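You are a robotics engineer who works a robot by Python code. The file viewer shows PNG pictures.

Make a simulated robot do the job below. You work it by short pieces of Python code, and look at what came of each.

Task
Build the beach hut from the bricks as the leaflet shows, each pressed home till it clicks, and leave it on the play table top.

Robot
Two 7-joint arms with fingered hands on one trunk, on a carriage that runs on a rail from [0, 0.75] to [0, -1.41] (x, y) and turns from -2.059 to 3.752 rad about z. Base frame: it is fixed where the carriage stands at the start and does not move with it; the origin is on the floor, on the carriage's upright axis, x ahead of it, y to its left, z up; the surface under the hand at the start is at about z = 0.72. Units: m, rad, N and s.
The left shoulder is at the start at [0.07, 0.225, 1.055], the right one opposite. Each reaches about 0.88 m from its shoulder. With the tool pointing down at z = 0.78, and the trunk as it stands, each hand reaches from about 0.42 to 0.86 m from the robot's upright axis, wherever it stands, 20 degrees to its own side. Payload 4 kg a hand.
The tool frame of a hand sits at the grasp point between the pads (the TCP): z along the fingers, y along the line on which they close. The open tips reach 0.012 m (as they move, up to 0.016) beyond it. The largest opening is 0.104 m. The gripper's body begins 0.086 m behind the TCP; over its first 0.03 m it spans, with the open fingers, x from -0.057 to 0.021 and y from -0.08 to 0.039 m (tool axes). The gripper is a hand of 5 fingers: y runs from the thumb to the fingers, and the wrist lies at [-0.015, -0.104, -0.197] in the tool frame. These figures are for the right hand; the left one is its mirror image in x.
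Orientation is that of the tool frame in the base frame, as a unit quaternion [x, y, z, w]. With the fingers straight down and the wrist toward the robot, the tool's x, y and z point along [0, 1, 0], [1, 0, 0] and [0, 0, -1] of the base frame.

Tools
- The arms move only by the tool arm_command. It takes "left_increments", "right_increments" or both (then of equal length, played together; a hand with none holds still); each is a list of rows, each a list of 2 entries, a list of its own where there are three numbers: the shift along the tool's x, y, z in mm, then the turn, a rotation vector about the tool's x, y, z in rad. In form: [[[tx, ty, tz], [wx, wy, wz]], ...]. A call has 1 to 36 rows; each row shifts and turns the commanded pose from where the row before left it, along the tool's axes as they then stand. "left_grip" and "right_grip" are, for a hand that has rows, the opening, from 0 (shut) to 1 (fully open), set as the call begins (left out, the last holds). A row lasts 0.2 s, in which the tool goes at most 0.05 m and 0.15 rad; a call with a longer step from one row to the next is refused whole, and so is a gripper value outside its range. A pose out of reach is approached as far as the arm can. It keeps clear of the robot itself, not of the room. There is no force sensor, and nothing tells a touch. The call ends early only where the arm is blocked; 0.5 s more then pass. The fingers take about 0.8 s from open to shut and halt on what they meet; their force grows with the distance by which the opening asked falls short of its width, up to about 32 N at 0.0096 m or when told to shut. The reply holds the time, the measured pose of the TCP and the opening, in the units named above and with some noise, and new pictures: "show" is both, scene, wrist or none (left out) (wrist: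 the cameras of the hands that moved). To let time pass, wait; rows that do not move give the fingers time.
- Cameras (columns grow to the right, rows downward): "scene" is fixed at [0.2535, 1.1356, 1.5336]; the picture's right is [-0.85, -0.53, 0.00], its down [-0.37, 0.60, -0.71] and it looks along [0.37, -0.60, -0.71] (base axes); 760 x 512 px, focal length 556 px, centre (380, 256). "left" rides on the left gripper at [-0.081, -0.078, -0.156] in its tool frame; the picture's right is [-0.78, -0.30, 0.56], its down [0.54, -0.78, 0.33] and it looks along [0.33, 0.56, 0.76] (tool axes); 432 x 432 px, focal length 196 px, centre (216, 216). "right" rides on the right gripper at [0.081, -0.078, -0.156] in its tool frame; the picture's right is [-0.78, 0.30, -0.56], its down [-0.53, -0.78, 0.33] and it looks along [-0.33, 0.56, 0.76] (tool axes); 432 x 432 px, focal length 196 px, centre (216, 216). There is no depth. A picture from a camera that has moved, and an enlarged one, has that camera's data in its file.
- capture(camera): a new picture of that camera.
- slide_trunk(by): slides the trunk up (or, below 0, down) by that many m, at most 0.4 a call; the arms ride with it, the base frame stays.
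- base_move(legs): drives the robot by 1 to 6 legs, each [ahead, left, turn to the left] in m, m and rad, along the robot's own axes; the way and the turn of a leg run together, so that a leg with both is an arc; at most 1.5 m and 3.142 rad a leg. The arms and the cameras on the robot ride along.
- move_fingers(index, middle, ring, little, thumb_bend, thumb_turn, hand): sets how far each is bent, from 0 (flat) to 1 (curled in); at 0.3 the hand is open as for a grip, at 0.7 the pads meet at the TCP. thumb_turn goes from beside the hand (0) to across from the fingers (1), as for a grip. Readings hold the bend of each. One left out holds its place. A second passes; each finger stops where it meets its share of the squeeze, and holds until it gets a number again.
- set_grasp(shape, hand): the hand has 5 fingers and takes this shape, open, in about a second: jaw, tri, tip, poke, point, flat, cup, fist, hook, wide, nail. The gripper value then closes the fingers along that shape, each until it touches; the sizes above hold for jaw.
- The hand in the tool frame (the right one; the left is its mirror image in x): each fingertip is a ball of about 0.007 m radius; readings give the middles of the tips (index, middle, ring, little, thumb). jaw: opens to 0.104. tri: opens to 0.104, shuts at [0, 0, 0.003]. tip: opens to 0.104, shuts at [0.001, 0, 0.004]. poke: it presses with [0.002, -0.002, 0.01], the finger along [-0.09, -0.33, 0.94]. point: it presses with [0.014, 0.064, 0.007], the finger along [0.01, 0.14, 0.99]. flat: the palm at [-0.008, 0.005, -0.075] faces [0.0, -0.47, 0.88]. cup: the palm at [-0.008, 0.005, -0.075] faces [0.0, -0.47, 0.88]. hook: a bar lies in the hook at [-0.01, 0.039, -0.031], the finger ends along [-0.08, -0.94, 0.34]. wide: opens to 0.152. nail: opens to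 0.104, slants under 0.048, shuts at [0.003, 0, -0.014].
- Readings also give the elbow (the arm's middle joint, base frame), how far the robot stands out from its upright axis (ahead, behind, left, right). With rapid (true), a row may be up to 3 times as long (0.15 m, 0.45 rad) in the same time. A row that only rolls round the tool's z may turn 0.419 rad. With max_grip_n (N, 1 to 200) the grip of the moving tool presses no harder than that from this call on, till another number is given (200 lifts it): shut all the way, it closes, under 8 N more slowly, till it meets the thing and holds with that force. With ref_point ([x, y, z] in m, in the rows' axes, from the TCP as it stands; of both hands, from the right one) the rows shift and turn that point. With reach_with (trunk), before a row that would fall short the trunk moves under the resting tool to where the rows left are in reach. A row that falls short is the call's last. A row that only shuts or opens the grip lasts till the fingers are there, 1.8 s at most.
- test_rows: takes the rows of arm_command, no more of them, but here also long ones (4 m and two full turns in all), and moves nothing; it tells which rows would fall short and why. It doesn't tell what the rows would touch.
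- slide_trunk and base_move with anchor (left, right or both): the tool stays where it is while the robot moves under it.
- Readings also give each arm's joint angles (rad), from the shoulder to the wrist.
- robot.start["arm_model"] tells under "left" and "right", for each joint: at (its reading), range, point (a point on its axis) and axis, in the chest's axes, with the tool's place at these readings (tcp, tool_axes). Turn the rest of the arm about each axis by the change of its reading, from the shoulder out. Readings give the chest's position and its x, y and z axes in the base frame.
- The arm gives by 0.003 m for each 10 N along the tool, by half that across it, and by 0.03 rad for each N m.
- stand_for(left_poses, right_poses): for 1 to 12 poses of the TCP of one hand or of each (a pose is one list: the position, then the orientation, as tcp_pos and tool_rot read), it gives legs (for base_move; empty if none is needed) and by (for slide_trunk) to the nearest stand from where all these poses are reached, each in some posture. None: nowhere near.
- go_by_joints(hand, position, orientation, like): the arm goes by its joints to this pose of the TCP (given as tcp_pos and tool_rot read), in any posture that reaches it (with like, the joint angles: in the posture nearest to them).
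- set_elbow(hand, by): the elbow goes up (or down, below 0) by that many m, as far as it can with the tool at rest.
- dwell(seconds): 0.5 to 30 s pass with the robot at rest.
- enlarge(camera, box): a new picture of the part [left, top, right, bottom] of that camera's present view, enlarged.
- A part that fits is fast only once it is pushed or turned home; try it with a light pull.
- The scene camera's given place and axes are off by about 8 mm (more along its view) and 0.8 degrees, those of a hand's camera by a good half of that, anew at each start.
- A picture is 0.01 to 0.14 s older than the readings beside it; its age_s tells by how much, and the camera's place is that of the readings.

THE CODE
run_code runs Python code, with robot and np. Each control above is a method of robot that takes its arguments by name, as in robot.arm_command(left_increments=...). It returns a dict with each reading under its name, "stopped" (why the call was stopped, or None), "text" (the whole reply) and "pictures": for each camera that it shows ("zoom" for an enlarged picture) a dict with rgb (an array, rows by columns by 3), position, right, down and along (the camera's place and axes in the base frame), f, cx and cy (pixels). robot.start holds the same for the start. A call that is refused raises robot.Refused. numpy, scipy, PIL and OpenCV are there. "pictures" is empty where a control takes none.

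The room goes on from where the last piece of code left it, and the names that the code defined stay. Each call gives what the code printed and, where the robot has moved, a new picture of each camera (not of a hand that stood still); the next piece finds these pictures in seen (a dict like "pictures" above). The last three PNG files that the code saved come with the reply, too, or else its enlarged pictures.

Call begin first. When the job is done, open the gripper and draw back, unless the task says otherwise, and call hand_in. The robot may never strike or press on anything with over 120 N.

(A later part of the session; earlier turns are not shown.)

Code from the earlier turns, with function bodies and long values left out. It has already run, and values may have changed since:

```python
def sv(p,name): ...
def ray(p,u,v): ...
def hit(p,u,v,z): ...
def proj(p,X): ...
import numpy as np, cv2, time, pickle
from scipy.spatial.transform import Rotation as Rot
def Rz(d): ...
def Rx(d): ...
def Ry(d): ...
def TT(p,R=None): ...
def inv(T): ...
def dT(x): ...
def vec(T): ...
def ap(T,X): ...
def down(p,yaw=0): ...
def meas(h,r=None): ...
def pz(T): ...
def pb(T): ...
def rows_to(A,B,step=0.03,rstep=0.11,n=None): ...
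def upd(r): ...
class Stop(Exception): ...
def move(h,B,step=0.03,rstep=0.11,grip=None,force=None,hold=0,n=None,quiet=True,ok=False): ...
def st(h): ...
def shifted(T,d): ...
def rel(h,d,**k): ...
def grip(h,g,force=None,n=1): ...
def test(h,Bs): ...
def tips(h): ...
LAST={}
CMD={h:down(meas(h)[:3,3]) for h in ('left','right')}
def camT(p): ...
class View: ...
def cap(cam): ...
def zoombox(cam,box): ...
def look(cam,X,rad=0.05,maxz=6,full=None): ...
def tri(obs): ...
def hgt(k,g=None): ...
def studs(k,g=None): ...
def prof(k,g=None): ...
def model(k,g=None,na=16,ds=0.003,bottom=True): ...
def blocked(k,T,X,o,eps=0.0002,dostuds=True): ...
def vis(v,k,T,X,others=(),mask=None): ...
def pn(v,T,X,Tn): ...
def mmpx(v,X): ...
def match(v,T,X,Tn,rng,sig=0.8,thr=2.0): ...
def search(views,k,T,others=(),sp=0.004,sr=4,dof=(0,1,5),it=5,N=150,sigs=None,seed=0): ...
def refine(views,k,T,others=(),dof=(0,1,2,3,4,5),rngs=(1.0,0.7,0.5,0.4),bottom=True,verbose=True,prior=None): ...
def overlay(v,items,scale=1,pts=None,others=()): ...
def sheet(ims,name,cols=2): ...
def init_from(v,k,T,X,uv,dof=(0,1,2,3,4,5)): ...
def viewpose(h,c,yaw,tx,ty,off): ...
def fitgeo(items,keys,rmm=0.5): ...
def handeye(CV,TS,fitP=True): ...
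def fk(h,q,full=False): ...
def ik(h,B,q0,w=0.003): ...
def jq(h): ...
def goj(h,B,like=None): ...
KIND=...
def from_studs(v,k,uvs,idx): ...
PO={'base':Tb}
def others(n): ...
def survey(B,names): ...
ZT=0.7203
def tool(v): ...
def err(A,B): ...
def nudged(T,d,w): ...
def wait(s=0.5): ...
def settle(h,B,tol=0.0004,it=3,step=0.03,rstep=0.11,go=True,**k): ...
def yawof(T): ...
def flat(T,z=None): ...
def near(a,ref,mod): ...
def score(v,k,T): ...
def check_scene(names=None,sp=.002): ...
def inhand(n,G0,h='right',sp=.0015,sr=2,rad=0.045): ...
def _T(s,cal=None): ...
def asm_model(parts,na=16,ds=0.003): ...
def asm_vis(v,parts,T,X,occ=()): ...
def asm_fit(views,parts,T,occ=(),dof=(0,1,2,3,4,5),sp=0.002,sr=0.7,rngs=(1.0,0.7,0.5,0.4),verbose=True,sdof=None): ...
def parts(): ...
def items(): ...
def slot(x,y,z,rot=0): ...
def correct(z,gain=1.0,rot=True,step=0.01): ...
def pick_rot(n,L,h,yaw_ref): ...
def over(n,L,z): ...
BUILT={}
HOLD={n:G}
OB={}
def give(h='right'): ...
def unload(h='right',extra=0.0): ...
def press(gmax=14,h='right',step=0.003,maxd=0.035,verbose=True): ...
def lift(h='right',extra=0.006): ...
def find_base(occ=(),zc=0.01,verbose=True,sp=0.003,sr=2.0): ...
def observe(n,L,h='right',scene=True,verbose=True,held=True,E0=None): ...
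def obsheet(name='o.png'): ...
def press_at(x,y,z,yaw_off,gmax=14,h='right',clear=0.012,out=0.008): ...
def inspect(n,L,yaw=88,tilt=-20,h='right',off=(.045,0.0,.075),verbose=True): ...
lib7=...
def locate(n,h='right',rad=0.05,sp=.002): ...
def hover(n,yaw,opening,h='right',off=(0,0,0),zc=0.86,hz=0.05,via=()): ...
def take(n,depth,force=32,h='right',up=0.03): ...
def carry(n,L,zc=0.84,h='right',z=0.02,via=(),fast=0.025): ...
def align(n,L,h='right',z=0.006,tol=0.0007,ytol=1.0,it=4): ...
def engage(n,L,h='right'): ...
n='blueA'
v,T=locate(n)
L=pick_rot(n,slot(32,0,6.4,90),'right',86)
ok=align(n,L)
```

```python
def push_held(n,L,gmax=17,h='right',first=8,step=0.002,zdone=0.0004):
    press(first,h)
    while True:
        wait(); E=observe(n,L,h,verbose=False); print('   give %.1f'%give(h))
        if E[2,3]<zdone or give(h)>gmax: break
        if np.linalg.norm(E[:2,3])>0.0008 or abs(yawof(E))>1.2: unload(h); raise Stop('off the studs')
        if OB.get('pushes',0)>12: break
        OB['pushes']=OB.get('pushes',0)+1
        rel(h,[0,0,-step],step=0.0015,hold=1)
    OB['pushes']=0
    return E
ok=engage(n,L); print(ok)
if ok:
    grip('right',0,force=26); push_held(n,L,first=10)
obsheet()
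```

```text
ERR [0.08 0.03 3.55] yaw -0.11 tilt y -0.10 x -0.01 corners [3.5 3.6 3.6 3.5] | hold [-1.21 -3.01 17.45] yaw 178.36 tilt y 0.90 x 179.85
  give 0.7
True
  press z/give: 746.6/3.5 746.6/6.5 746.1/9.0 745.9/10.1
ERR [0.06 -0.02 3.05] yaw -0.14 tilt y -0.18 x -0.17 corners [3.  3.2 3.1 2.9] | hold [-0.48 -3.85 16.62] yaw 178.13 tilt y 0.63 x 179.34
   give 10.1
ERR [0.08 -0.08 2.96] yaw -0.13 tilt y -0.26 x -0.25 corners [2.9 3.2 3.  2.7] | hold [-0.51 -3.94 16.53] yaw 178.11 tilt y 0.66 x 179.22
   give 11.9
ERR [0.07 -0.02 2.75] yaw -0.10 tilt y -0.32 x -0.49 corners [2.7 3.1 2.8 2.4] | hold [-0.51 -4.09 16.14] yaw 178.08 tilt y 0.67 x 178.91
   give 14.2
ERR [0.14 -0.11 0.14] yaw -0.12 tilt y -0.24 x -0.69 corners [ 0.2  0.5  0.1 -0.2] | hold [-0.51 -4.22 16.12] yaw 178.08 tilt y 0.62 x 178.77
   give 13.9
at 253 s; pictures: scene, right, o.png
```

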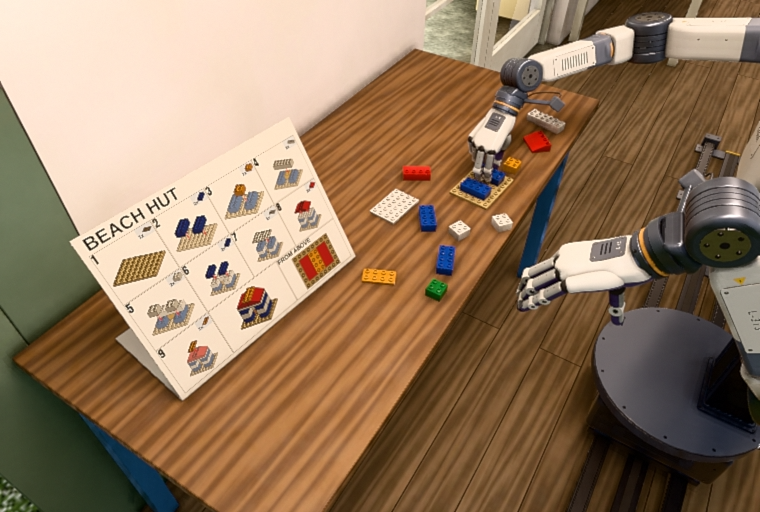

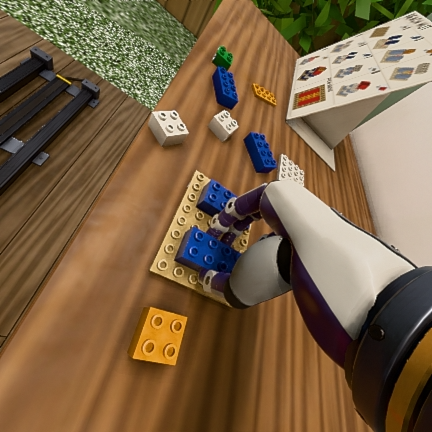

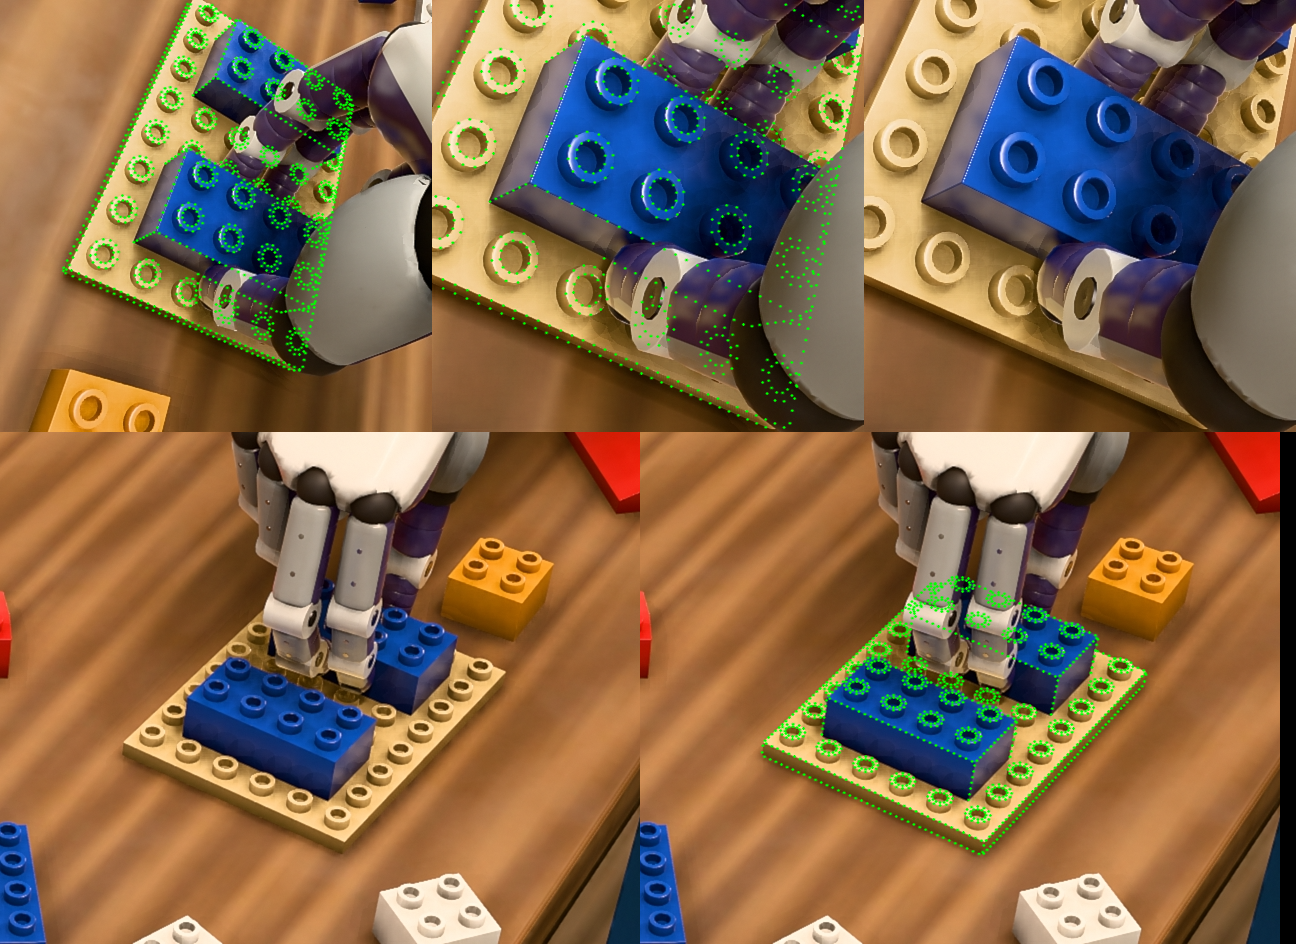

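```python
def release(opening=0.42,h='right',up=0.03):
    unload(h,extra=0.0005); grip(h,opening); wait(); rel(h,[0,0,up],step=0.01,hold=1)
def presshape(h='right'):
    grip(h,0.04); wait()
rel('right',[0,0,-0.002],step=0.0015,hold=1)
release(); presshape()
inspect(n,L,verbose=False)
press_at(32,0,6.4+19.2+3,90,gmax=17,out=0.03)
inspect(n,L); obsheet()
```

```text
ERR [0.01 0.07 -0.01] yaw 0.05 tilt y 0.01 x -0.22 corners [ 0.1  0.  -0.1 -0.1] 
  press z/give: 759.8/-0.7 758.5/1.0 758.2/3.7 757.6/6.1 757.4/8.9 757.4/11.9 757.4/14.9 757.5/17.4
  scene base [591.28 134.01 720.30] yaw -95.65 tilt y 0.00 x 0.00 frac 0.82
  asm [591.71 133.79 719.88] yaw -95.49 tilt y 0.15 x -0.05 | right 1161/1244 med 0.29; right 531/569 med 0.21
  fit (4, 2, 'b') [588.12 102.21 726.70] yaw -5.58 tilt y 0.05 x -0.28 | right 297/328 med 0.28; scene 280/326 med 0.46
  hand only [0.04 0.15 -0.13] yaw 0.03 tilt y -0.02 x -0.30
ERR [-0.01 0.05 0.00] yaw 0.07 tilt y 0.05 x -0.28 corners [ 0.1  0.  -0.1 -0. ]
at 277 s; pictures: scene, right, o.png
```

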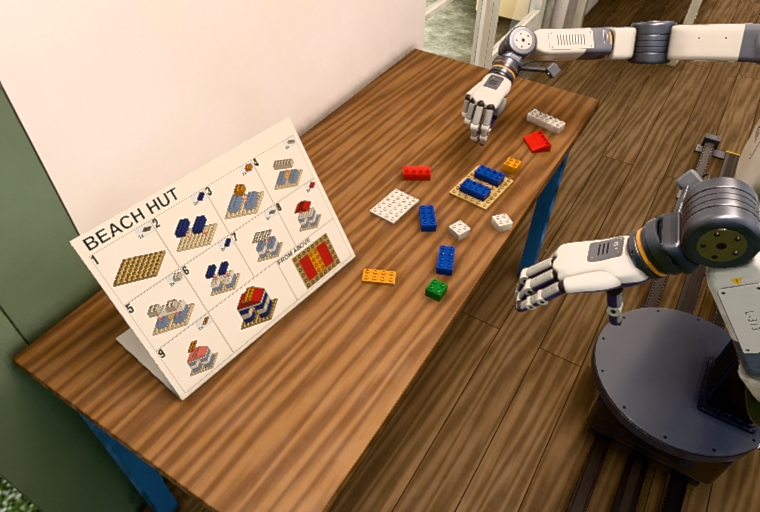

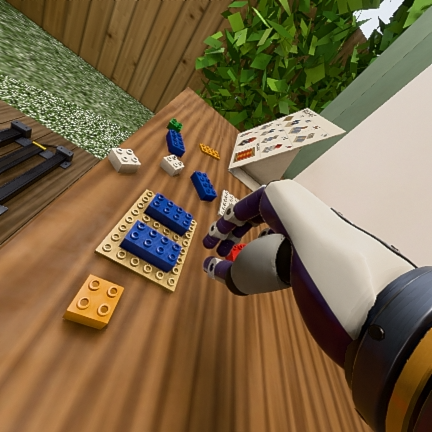

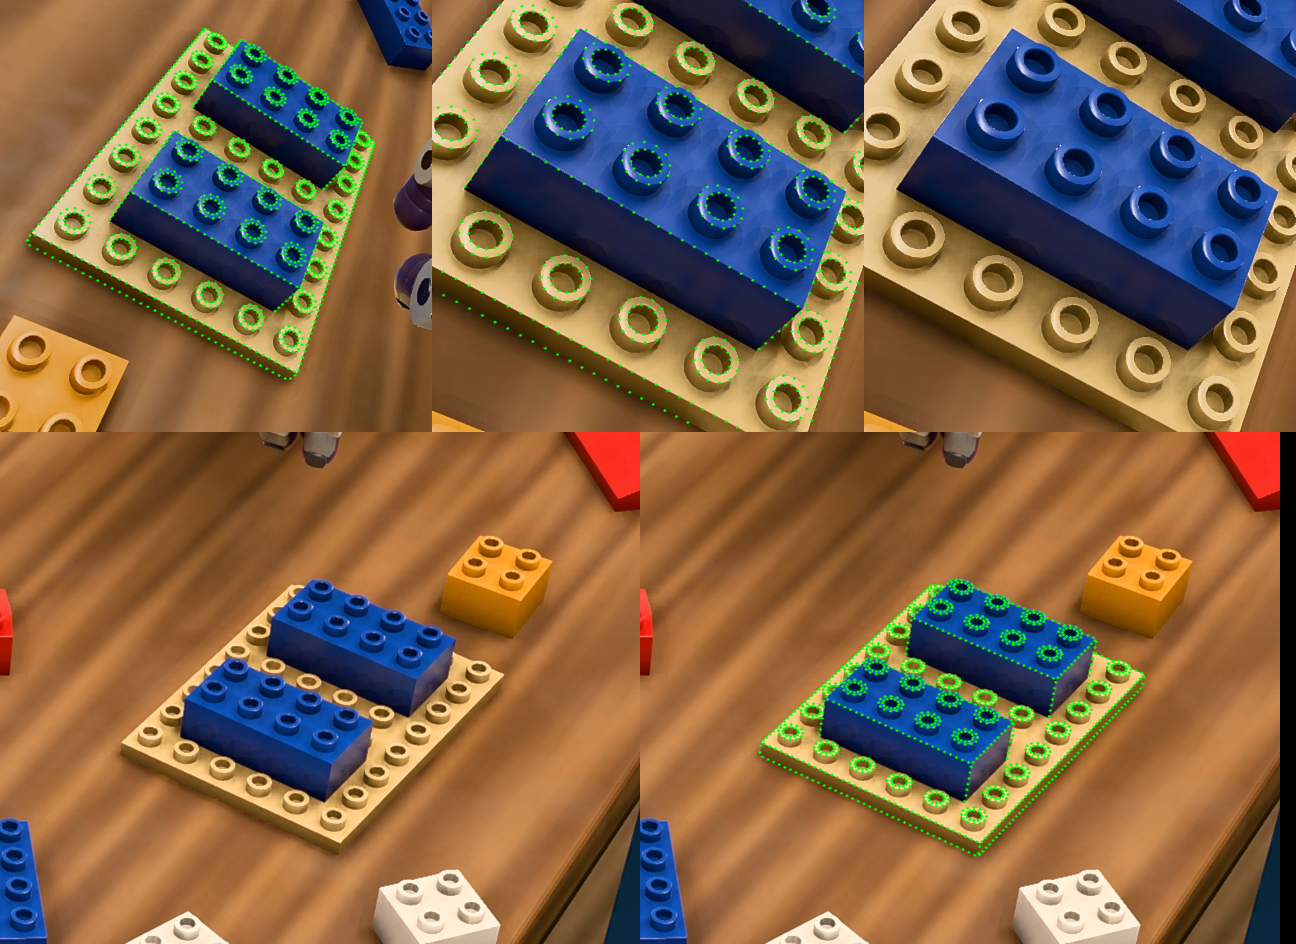

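```python
BUILT[n]=L
n='orange'
move('right',down([0.6,0.05,0.83],40))
hover(n,-1,0.52,zc=0.82); take(n,0.018,force=14)
```

```text
asm [560.75 27.28 719.22] yaw 178.73 tilt y 0.00 x 0.00 | right 200/206 med 0.25
  in tool [-1.24 -0.09 50.33] yaw -89.88 tilt y -0.28 x 179.84
  asm [560.31 28.51 719.57] yaw 178.68 tilt y 0.00 x 0.00 | right 202/206 med 0.25
  in tool [-0.10 -0.25 49.32] yaw -90.36 tilt y 0.10 x -179.90
  asm [560.77 28.53 720.73] yaw 178.73 tilt y 0.00 x 0.00 | right 194/206 med 0.27
  before [0.52 -0.05 17.82] yaw -89.90 tilt y 0.02 x -179.95 give -0.8
right cmd [560.4 27.4 768.6] yaw -0.91 tilt y -0.18 x 0.05 | meas [558.8 27.5 767.7] yaw -1.30 tilt y -0.08 x 0.08 gap 0.0233 t 289.4
  tips [  8.7  17.5   5.1  -9.2  19.2   3.9  -1.3 -23.5   2.5]
  fit (2, 2, 'b') [557.35 27.80 751.04] yaw -177.22 tilt y -0.87 x 1.68 | right 177/206 med 0.30
in tool [-0.61 -3.74 17.44] yaw -93.99 tilt y 0.91 x -178.27
at 289 s; pictures: scene, right, o.png
```

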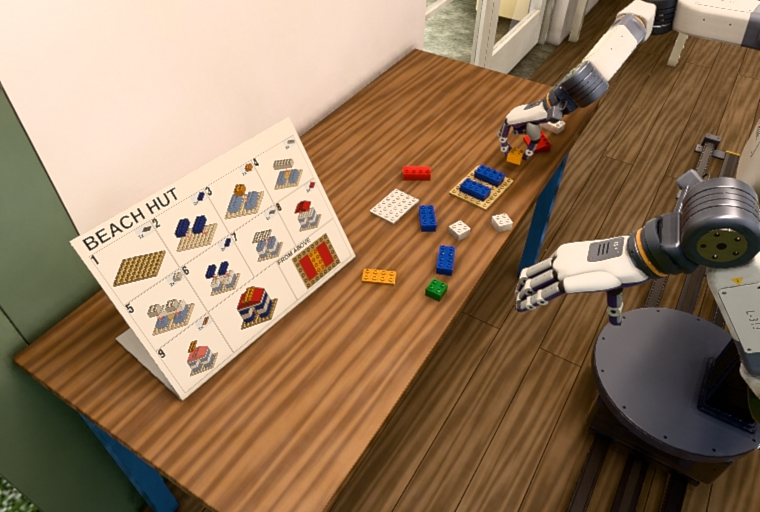

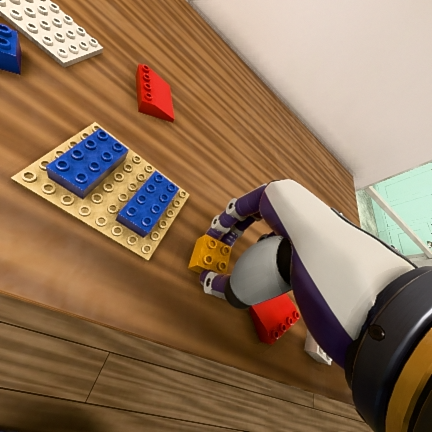

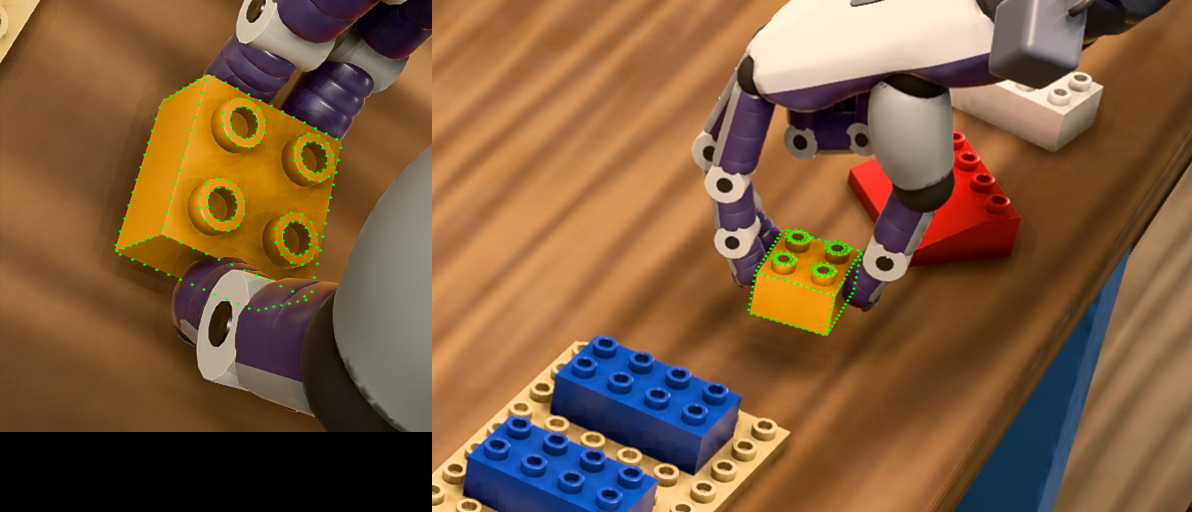

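```python
L=pick_rot(n,slot(0,16,6.4,0),'right',-5)
carry(n,L,z=0.038,zc=0.80); ok=align(n,L,z=0.0215,tol=0.0005,ytol=0.7,it=5); print(ok); obsheet()
```

```text
right cmd [610.7 131.9 782.2] yaw -9.67 tilt y -0.79 x 1.79 | meas [611.2 131.9 781.3] yaw -9.66 tilt y -0.70 x 1.36 gap 0.0233 t 292.7
  q [ 1.442 -0.096 -1.642  1.215  0.808 -1.422  1.58 ]
  scene base [591.31 133.91 720.30] yaw -95.63 tilt y 0.00 x 0.00 frac 0.82
  asm [590.69 133.36 721.40] yaw -95.66 tilt y -0.17 x 0.09 | right 1360/1608 med 0.24; right 484/654 med 0.35
  fit (2, 2, 'b') [608.91 131.93 763.93] yaw 174.38 tilt y -0.16 x 0.54 | right 176/206 med 0.29; scene 165/202 med 0.31
  hand only [-1.72 0.25 37.15] yaw 0.01 tilt y -0.24 x 0.46
ERR [-1.72 0.24 37.23] yaw 0.01 tilt y -0.16 x 0.54 corners [37.  37.1 37.4 37.3] | hold [-0.59 -3.70 17.35] yaw -94.09 tilt y 0.87 x -178.16
ERR [0.55 0.16 24.77] yaw 0.04 tilt y -0.10 x -0.24 corners [24.8 24.9 24.7 24.7] | hold [-0.55 -3.74 17.34] yaw -94.12 tilt y 0.93 x -178.24
ERR [-0.13 -0.53 21.64] yaw 0.01 tilt y -0.20 x -0.25 corners [21.7 21.8 21.6 21.5] | hold [-0.57 -3.76 17.37] yaw -94.08 tilt y 1.00 x -178.25
ERR [0.04 -0.16 21.70] yaw -0.44 tilt y 0.20 x 0.16 corners [21.7 21.6 21.7 21.8] | hold [-0.59 -3.70 17.41] yaw -94.10 tilt y 0.90 x -178.22
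True
at 296 s; pictures: scene, right, o.png
```

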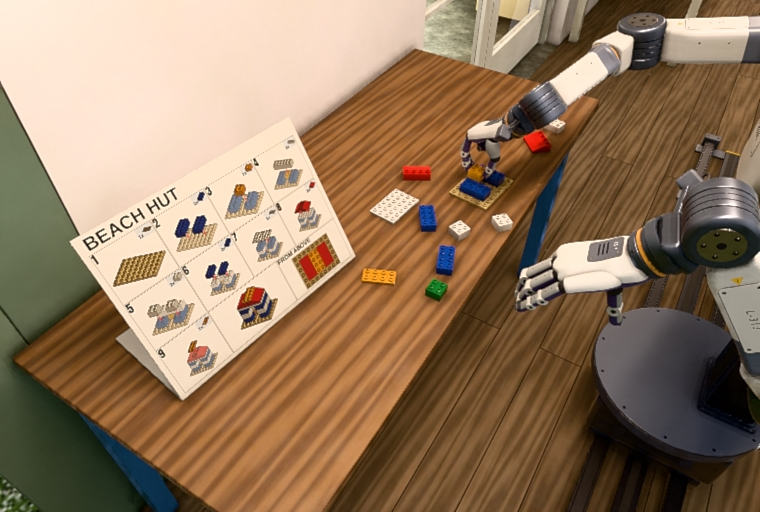

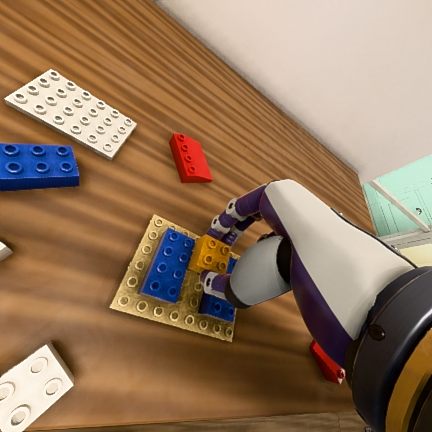

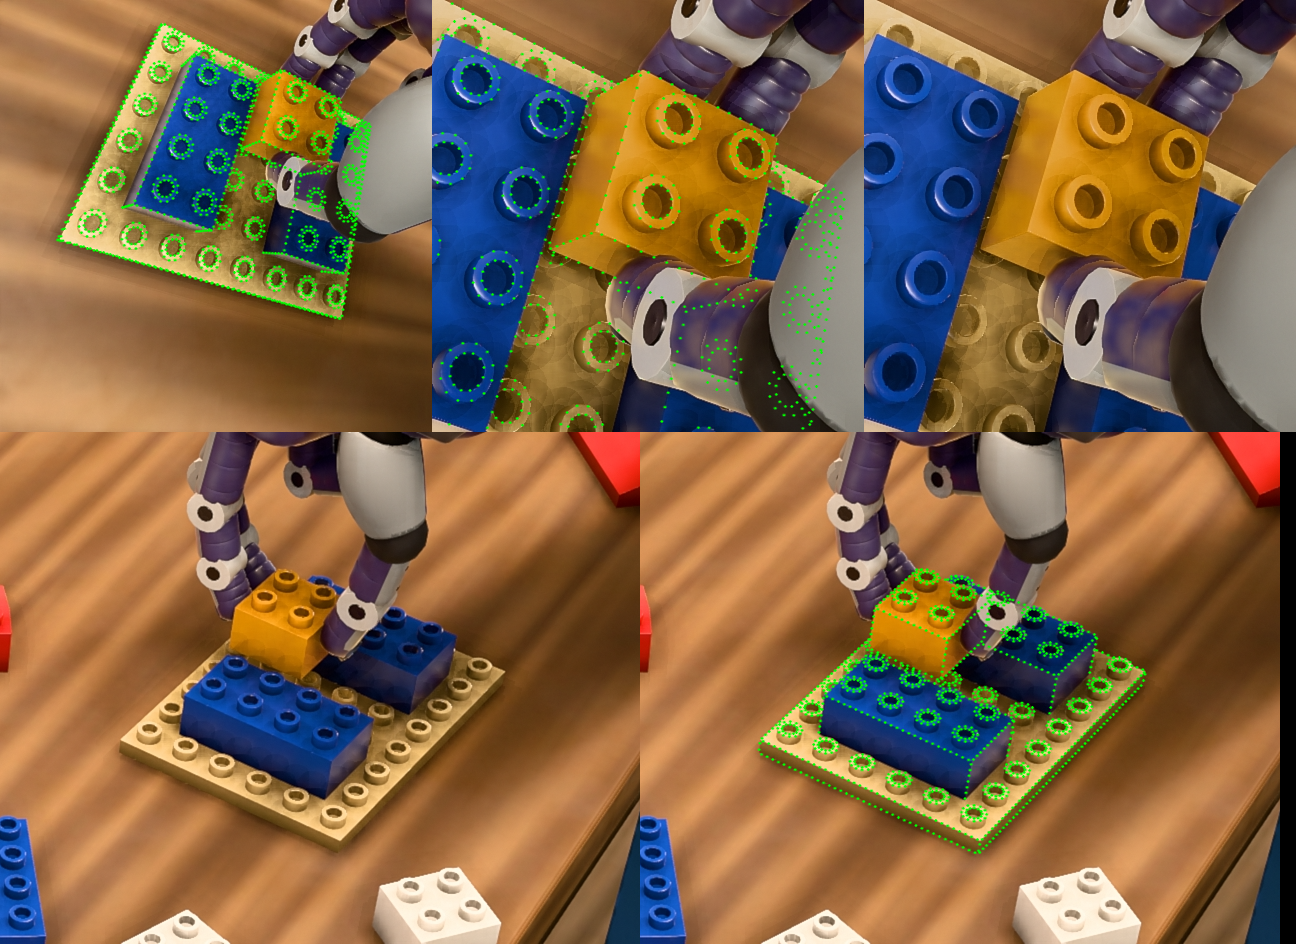

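```python
for z in (0.017,0.011,0.006):
    correct(z,gain=0.5,step=0.003); E=observe(n,L,verbose=False); print('give %.1f'%give())
    if E[2,3]>z+0.0015: print('caught'); break
obsheet()
```

```text
ERR [0.16 -0.85 18.26] yaw 0.30 tilt y -0.20 x -3.21 corners [19.1 19.2 17.4 17.3] | hold [0.01 -3.81 17.05] yaw -94.29 tilt y 1.04 x 178.95
give 1.0
ERR [-0.73 0.07 13.56] yaw 0.58 tilt y 1.25 x -11.00 corners [17.  16.3 10.2 10.9] | hold [1.59 -3.41 16.37] yaw -94.73 tilt y -0.03 x 169.65
give 2.8
caught
at 299 s; pictures: scene, right, o.png
```

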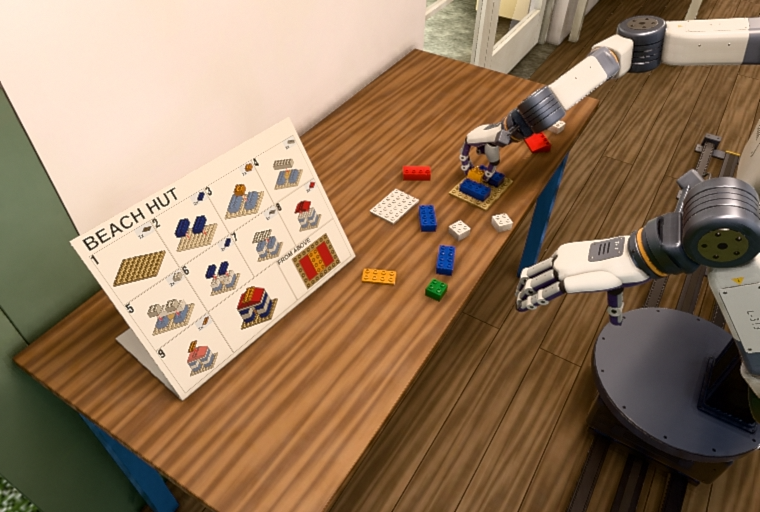

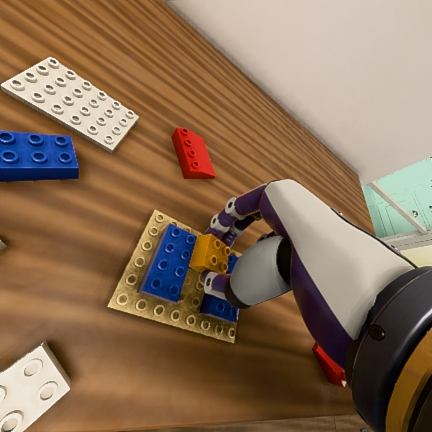

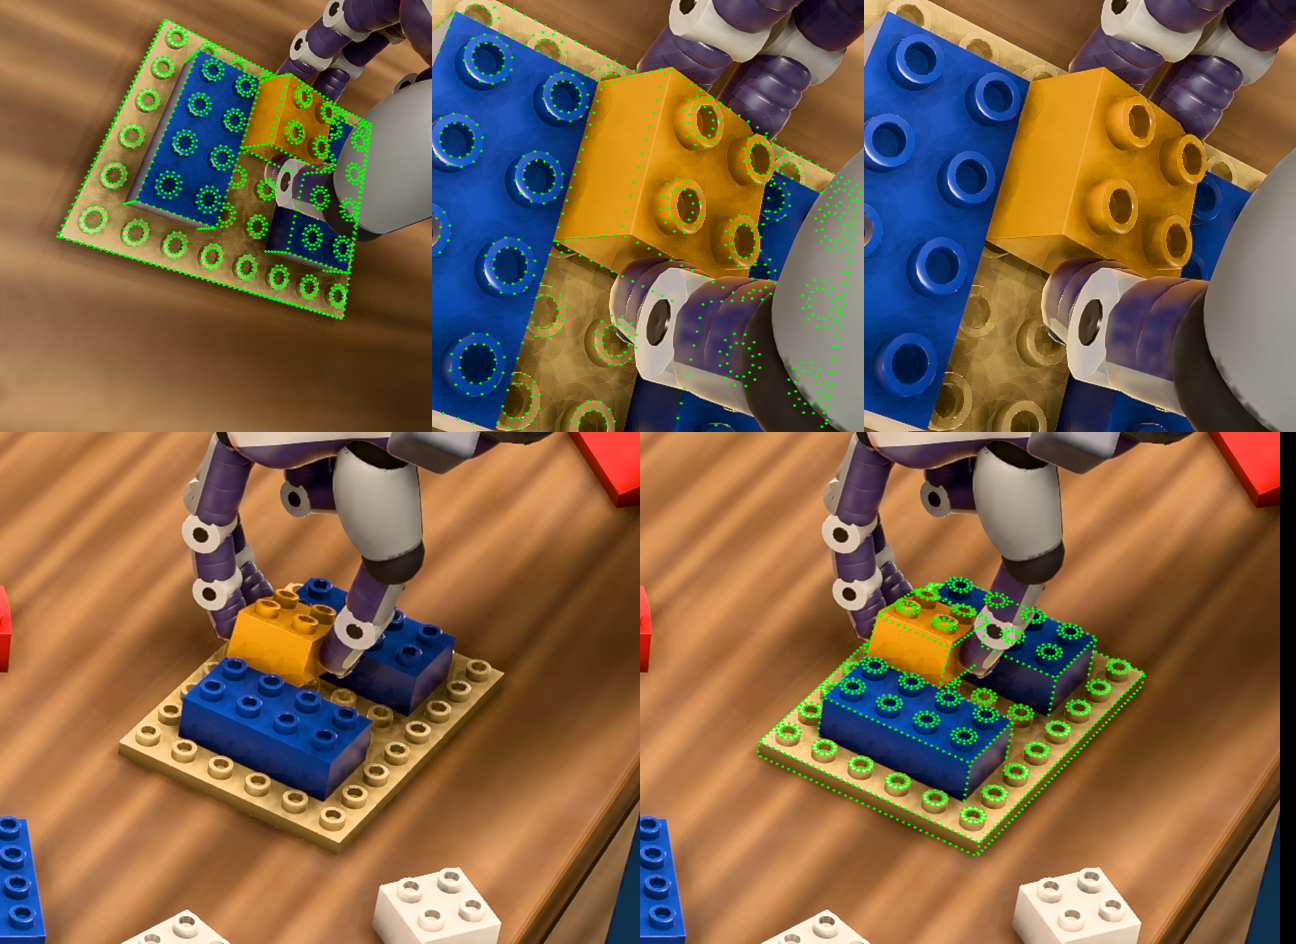

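```python
rel('right',[0,0,0.02],step=0.005,hold=1); wait(); st('right')
G0=HOLD[n]; best=None
v=look('right',ap(meas('right')@G0,[0,0,.01]),0.042); k=KIND[n]
for a in (0,-4,-8,-12):
    T=tool(v)@G0@TT([0,0,.014])@TT([0,0,0],Rx(a))@TT([0,0,-.014])
    T=search([v],k,T,sp=.001,sr=2,dof=(0,1,2,3,4,5),N=300,it=6); T=refine([v],k,T); s=score(v,k,T)
    if best is None or s>best[0]: best=(s,T)
HOLD[n]=inv(tool(v))@best[1]; observe(n,L); obsheet()
```

```text
right cmd [609.2 131.9 774.1] yaw -9.61 tilt y -1.21 x 0.55 | meas [608.1 132.0 773.2] yaw -9.57 tilt y -1.10 x 0.42 gap 0.024 t 301.3
  fit (2, 2, 'b') [607.03 136.00 756.94] yaw 172.98 tilt y 1.22 x -9.25 | right 163/203 med 0.29
  fit (2, 2, 'b') [607.03 136.00 756.94] yaw 172.98 tilt y 1.22 x -9.25 | right 163/203 med 0.29
  fit (2, 2, 'b') [607.03 136.00 756.94] yaw 172.97 tilt y 1.22 x -9.25 | right 163/203 med 0.29
  fit (2, 2, 'b') [607.04 135.99 756.93] yaw 172.98 tilt y 1.23 x -9.26 | right 163/203 med 0.30
  scene base [591.22 135.44 720.30] yaw -95.64 tilt y 0.00 x 0.00 frac 0.82
  asm [590.19 136.43 720.00] yaw -95.61 tilt y -0.03 x -0.05 | right 1277/1561 med 0.25; right 444/649 med 0.36
  fit (2, 2, 'b') [607.80 135.23 757.70] yaw 172.95 tilt y 1.18 x -9.26 | right 164/203 med 0.32; scene 164/198 med 0.38
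  hand only [-0.74 -1.22 30.60] yaw -1.40 tilt y 1.25 x -9.28
ERR [-0.52 -1.42 31.00] yaw -1.40 tilt y 1.18 x -9.26 corners [33.9 33.2 28.1 28.8] | hold [2.92 -3.85 16.13] yaw -92.67 tilt y 0.00 x 171.12
at 301 s; pictures: scene, right, o.png
```

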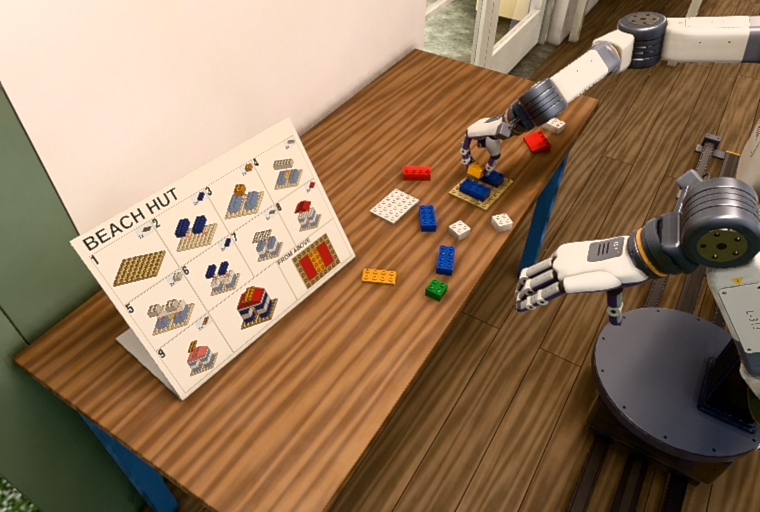

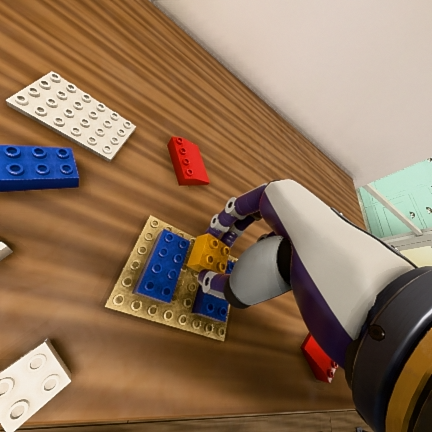

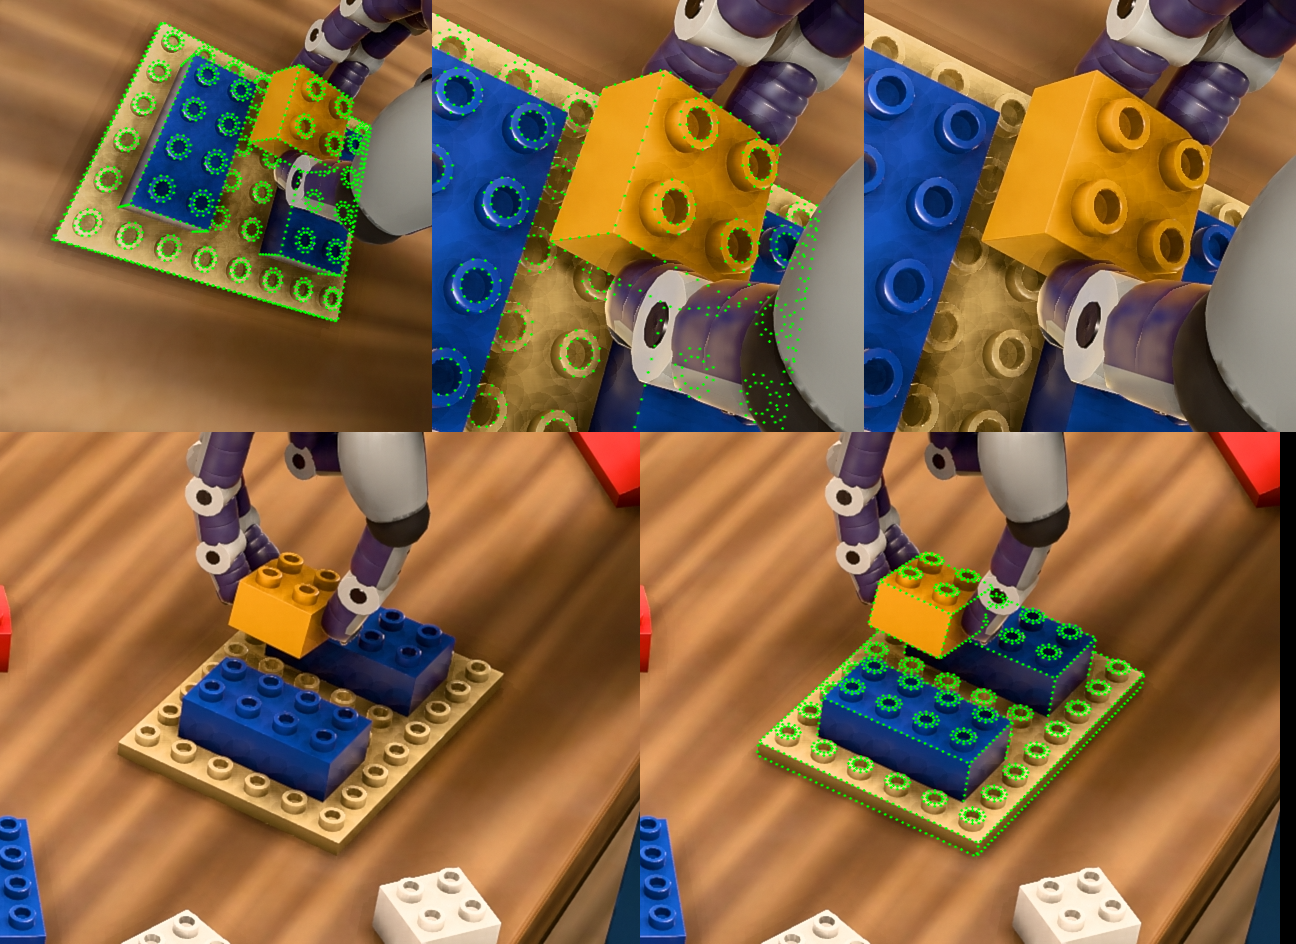

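```python
def correct_to(Eg,gain=1.0,step=0.004,rstep=0.05):
    h=OB['h']; Tn=OB['Tn']; Tg=PO['base']@OB['L']@Eg; d,w=err(Tn,Tg)
    d=d*np.array([gain,gain,1]); C=CMD[h]; p=Tn[:3,3]
    R=Rot.from_rotvec(w).as_matrix(); B=TT(p+d+R@(C[:3,3]-p),R@C[:3,:3])
    move(h,B,step=step,rstep=rstep,hold=1); wait()
correct_to(TT([0,-0.0018,0.0235],Rx(-7))); observe(n,L,verbose=False)
correct_to(TT([0,-0.0018,0.0195],Rx(-7)),gain=.7); observe(n,L,verbose=False)
correct_to(TT([0,0.0012,0.0195],Rx(-7)),step=0.002); observe(n,L); obsheet()
```

```text
ERR [0.46 -2.54 23.47] yaw -0.19 tilt y -0.09 x -6.90 corners [25.4 25.4 21.6 21.5] | hold [2.95 -3.93 15.99] yaw -92.63 tilt y 0.03 x 171.27
ERR [-0.11 -1.76 19.01] yaw 0.39 tilt y -0.62 x -8.68 corners [21.3 21.6 16.8 16.4] | hold [2.91 -3.97 16.13] yaw -93.24 tilt y 0.50 x 169.53
  scene base [591.14 133.63 720.30] yaw -95.61 tilt y 0.00 x 0.00 frac 0.81
  asm [589.89 134.82 719.75] yaw -95.59 tilt y -0.02 x 0.02 | right 1186/1456 med 0.25; right 409/602 med 0.34
  fit (2, 2, 'b') [607.01 131.58 746.64] yaw 174.71 tilt y -0.18 x -6.90 | right 163/202 med 0.38; scene 161/200 med 0.41
  hand only [-0.30 0.82 19.40] yaw 0.31 tilt y -0.04 x -6.88
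ERR [-0.00 0.49 19.94] yaw 0.32 tilt y -0.18 x -6.90 corners [21.8 21.9 18.1 18. ] | hold [2.87 -3.96 16.18] yaw -93.20 tilt y 0.57 x 169.51
at 305 s; pictures: scene, right, o.png
```

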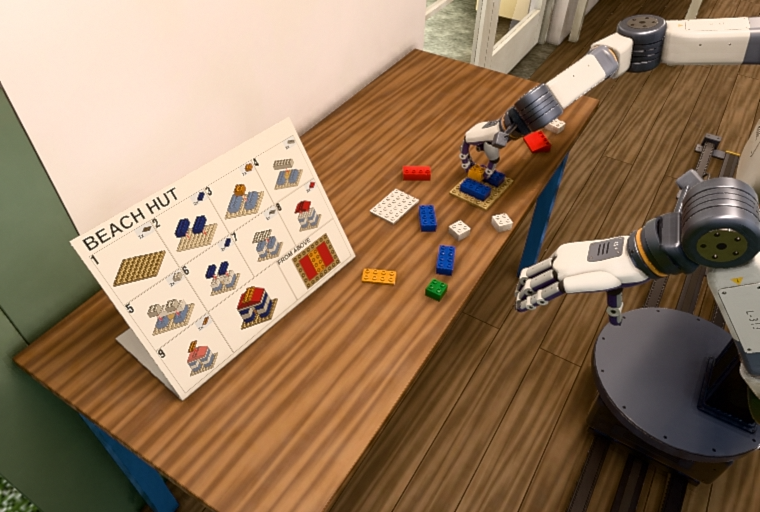

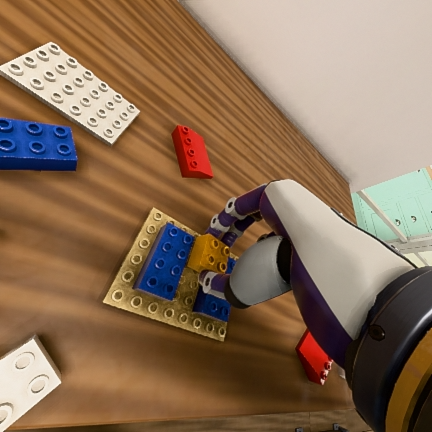

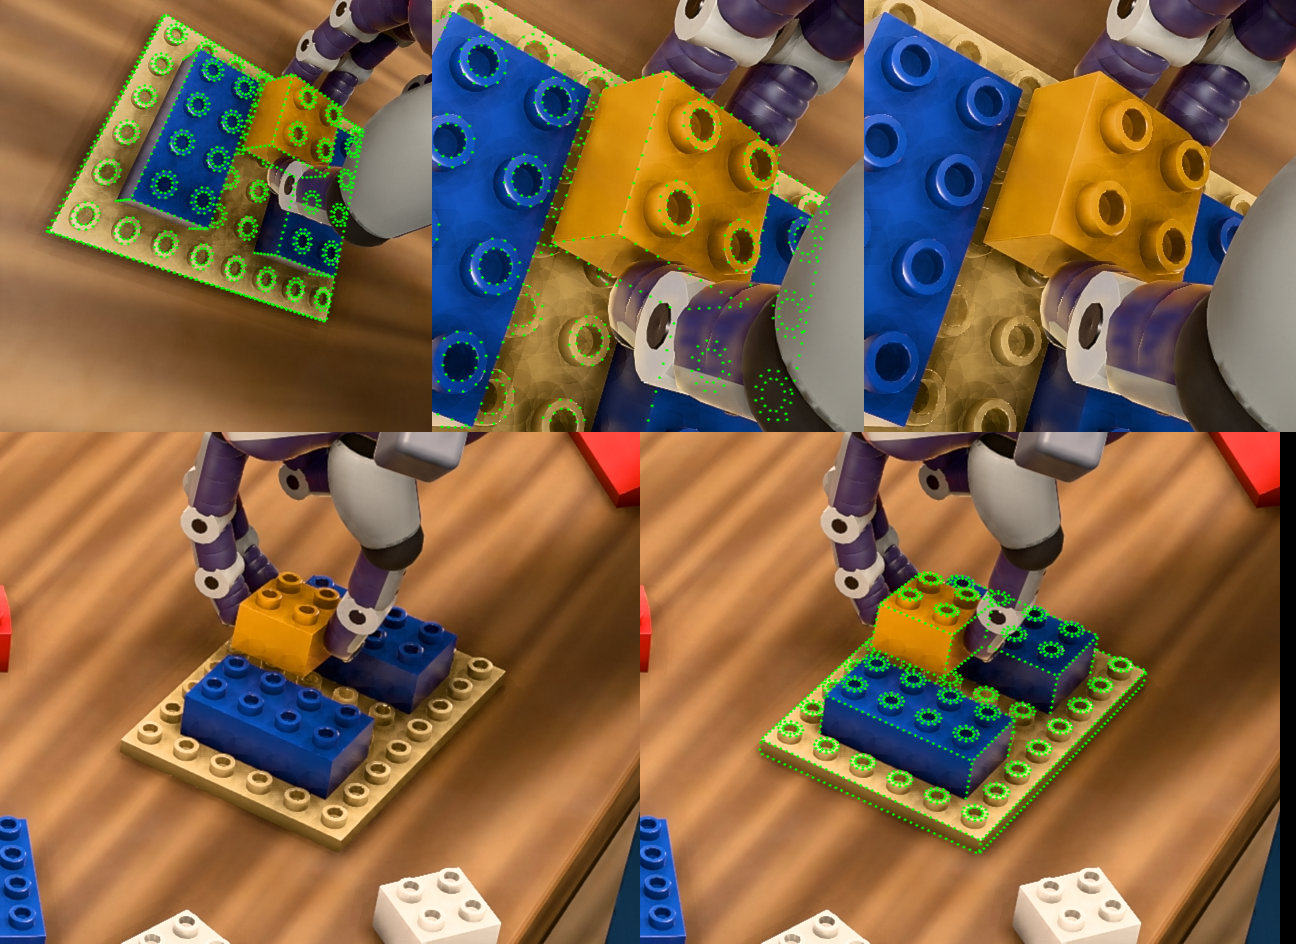

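```python
correct_to(TT([0,0.0008,0.0165],Rx(-3.5)),step=0.0012); E=observe(n,L,verbose=False); print('give %.1f'%give())
if E[2,3]<0.0177 and ap(E,[0,-.016,0])[2]<0.0188:
    correct_to(TT([0,0.0002,0.012],Rx(0)),step=0.0015); E=observe(n,L,verbose=False); print('give %.1f'%give())
    if E[2,3]<0.0135:
        correct(0.006,gain=.7,step=0.002); E=observe(n,L,verbose=False); print('give %.1f'%give())
obsheet()
```

```text
ERR [0.27 -0.17 16.50] yaw 1.14 tilt y -0.05 x -3.77 corners [17.5 17.6 15.5 15.4] | hold [2.68 -4.09 16.00] yaw -94.61 tilt y 0.72 x 169.24
give -0.2
ERR [0.31 0.22 11.35] yaw -1.09 tilt y -0.22 x 2.72 corners [10.5 10.7 12.2 12.1] | hold [1.57 -4.01 16.29] yaw -93.09 tilt y 1.10 x 172.12
give 0.3
ERR [-0.27 0.10 5.72] yaw -0.57 tilt y -0.11 x 1.63 corners [5.2 5.3 6.2 6.1] | hold [1.47 -4.01 16.33] yaw -92.86 tilt y 1.24 x 172.52
give -0.6
at 310 s; pictures: scene, right, o.png
```

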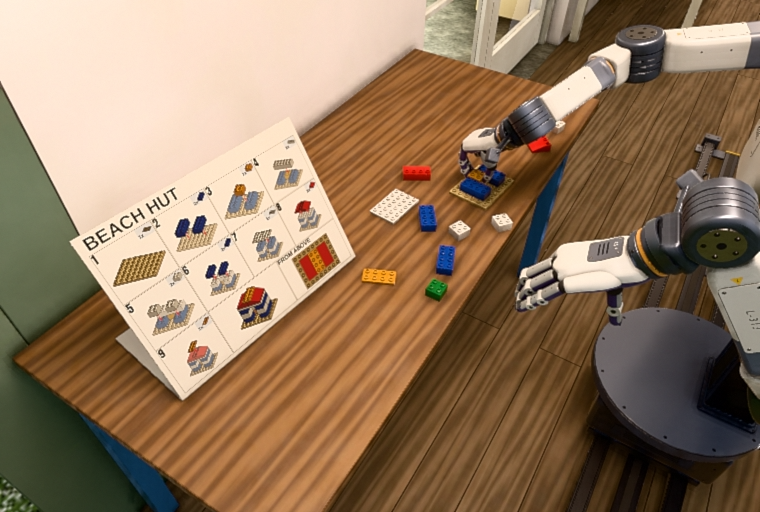

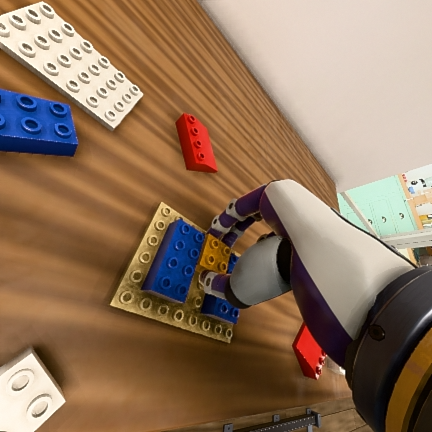

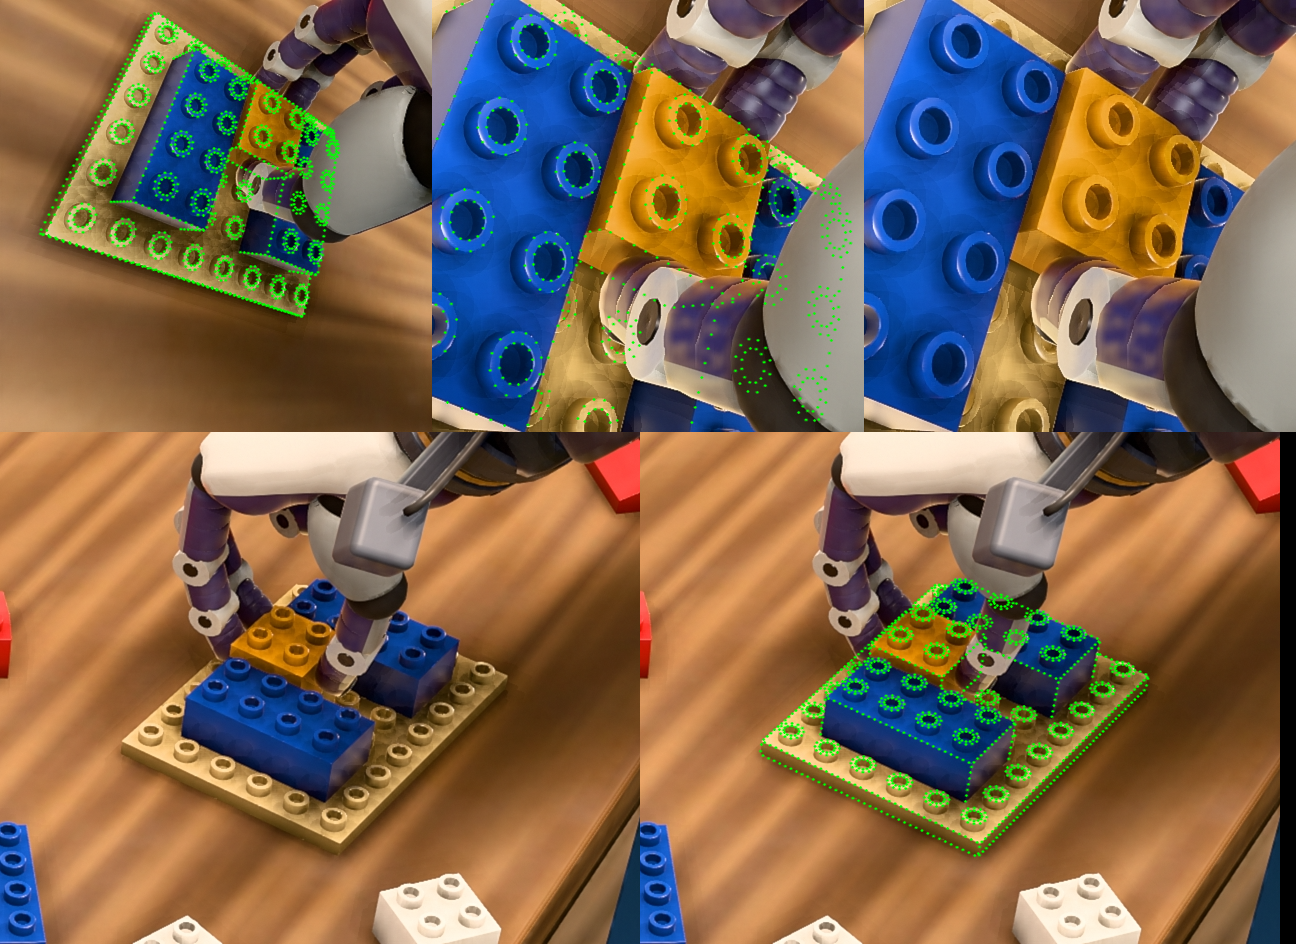

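```python
correct(0.005,gain=1.0,step=0.002); observe(n,L,verbose=False)
ok=engage(n,L); print(ok)
if ok:
    grip('right',0,force=18); push_held(n,L,first=5,gmax=10)
obsheet()
```

```text
ERR [0.29 0.16 5.66] yaw 0.21 tilt y -0.12 x -0.29 corners [5.7 5.8 5.6 5.5] | hold [1.63 -4.02 16.25] yaw -92.74 tilt y 1.11 x 172.46
ERR [0.04 0.29 3.27] yaw -0.02 tilt y -0.02 x 0.15 corners [3.2 3.2 3.3 3.3] | hold [1.25 -3.83 16.17] yaw -92.55 tilt y 1.10 x 172.90
  give 1.6
True
  press z/give: 746.0/4.2 745.8/5.1
ERR [0.07 0.19 2.92] yaw 0.29 tilt y -0.37 x 0.31 corners [2.7 2.9 3.1 2.9] | hold [1.07 -3.75 15.43] yaw -93.13 tilt y 1.65 x 173.08
   give 5.1
ERR [0.08 0.19 1.63] yaw 0.31 tilt y -0.33 x 0.26 corners [1.5 1.7 1.8 1.6] | hold [0.99 -3.83 15.45] yaw -93.20 tilt y 1.69 x 173.05
   give 4.5
ERR [0.09 0.17 1.51] yaw 0.24 tilt y 0.03 x 0.66 corners [1.3 1.3 1.7 1.7] | hold [0.94 -4.03 15.36] yaw -93.15 tilt y 1.58 x 173.44
   give 6.4
ERR [0.09 0.15 1.44] yaw 0.23 tilt y 0.10 x 0.66 corners [1.3 1.2 1.6 1.7] | hold [0.98 -4.15 15.31] yaw -93.11 tilt y 1.55 x 173.47
   give 8.3
ERR [0.13 0.07 1.46] yaw 0.16 tilt y 0.39 x 0.95 corners [1.3 1.1 1.6 1.8] | hold [0.89 -4.34 15.12] yaw -93.05 tilt y 1.43 x 173.86
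   give 10.1
at 319 s; pictures: scene, right, o.png
```

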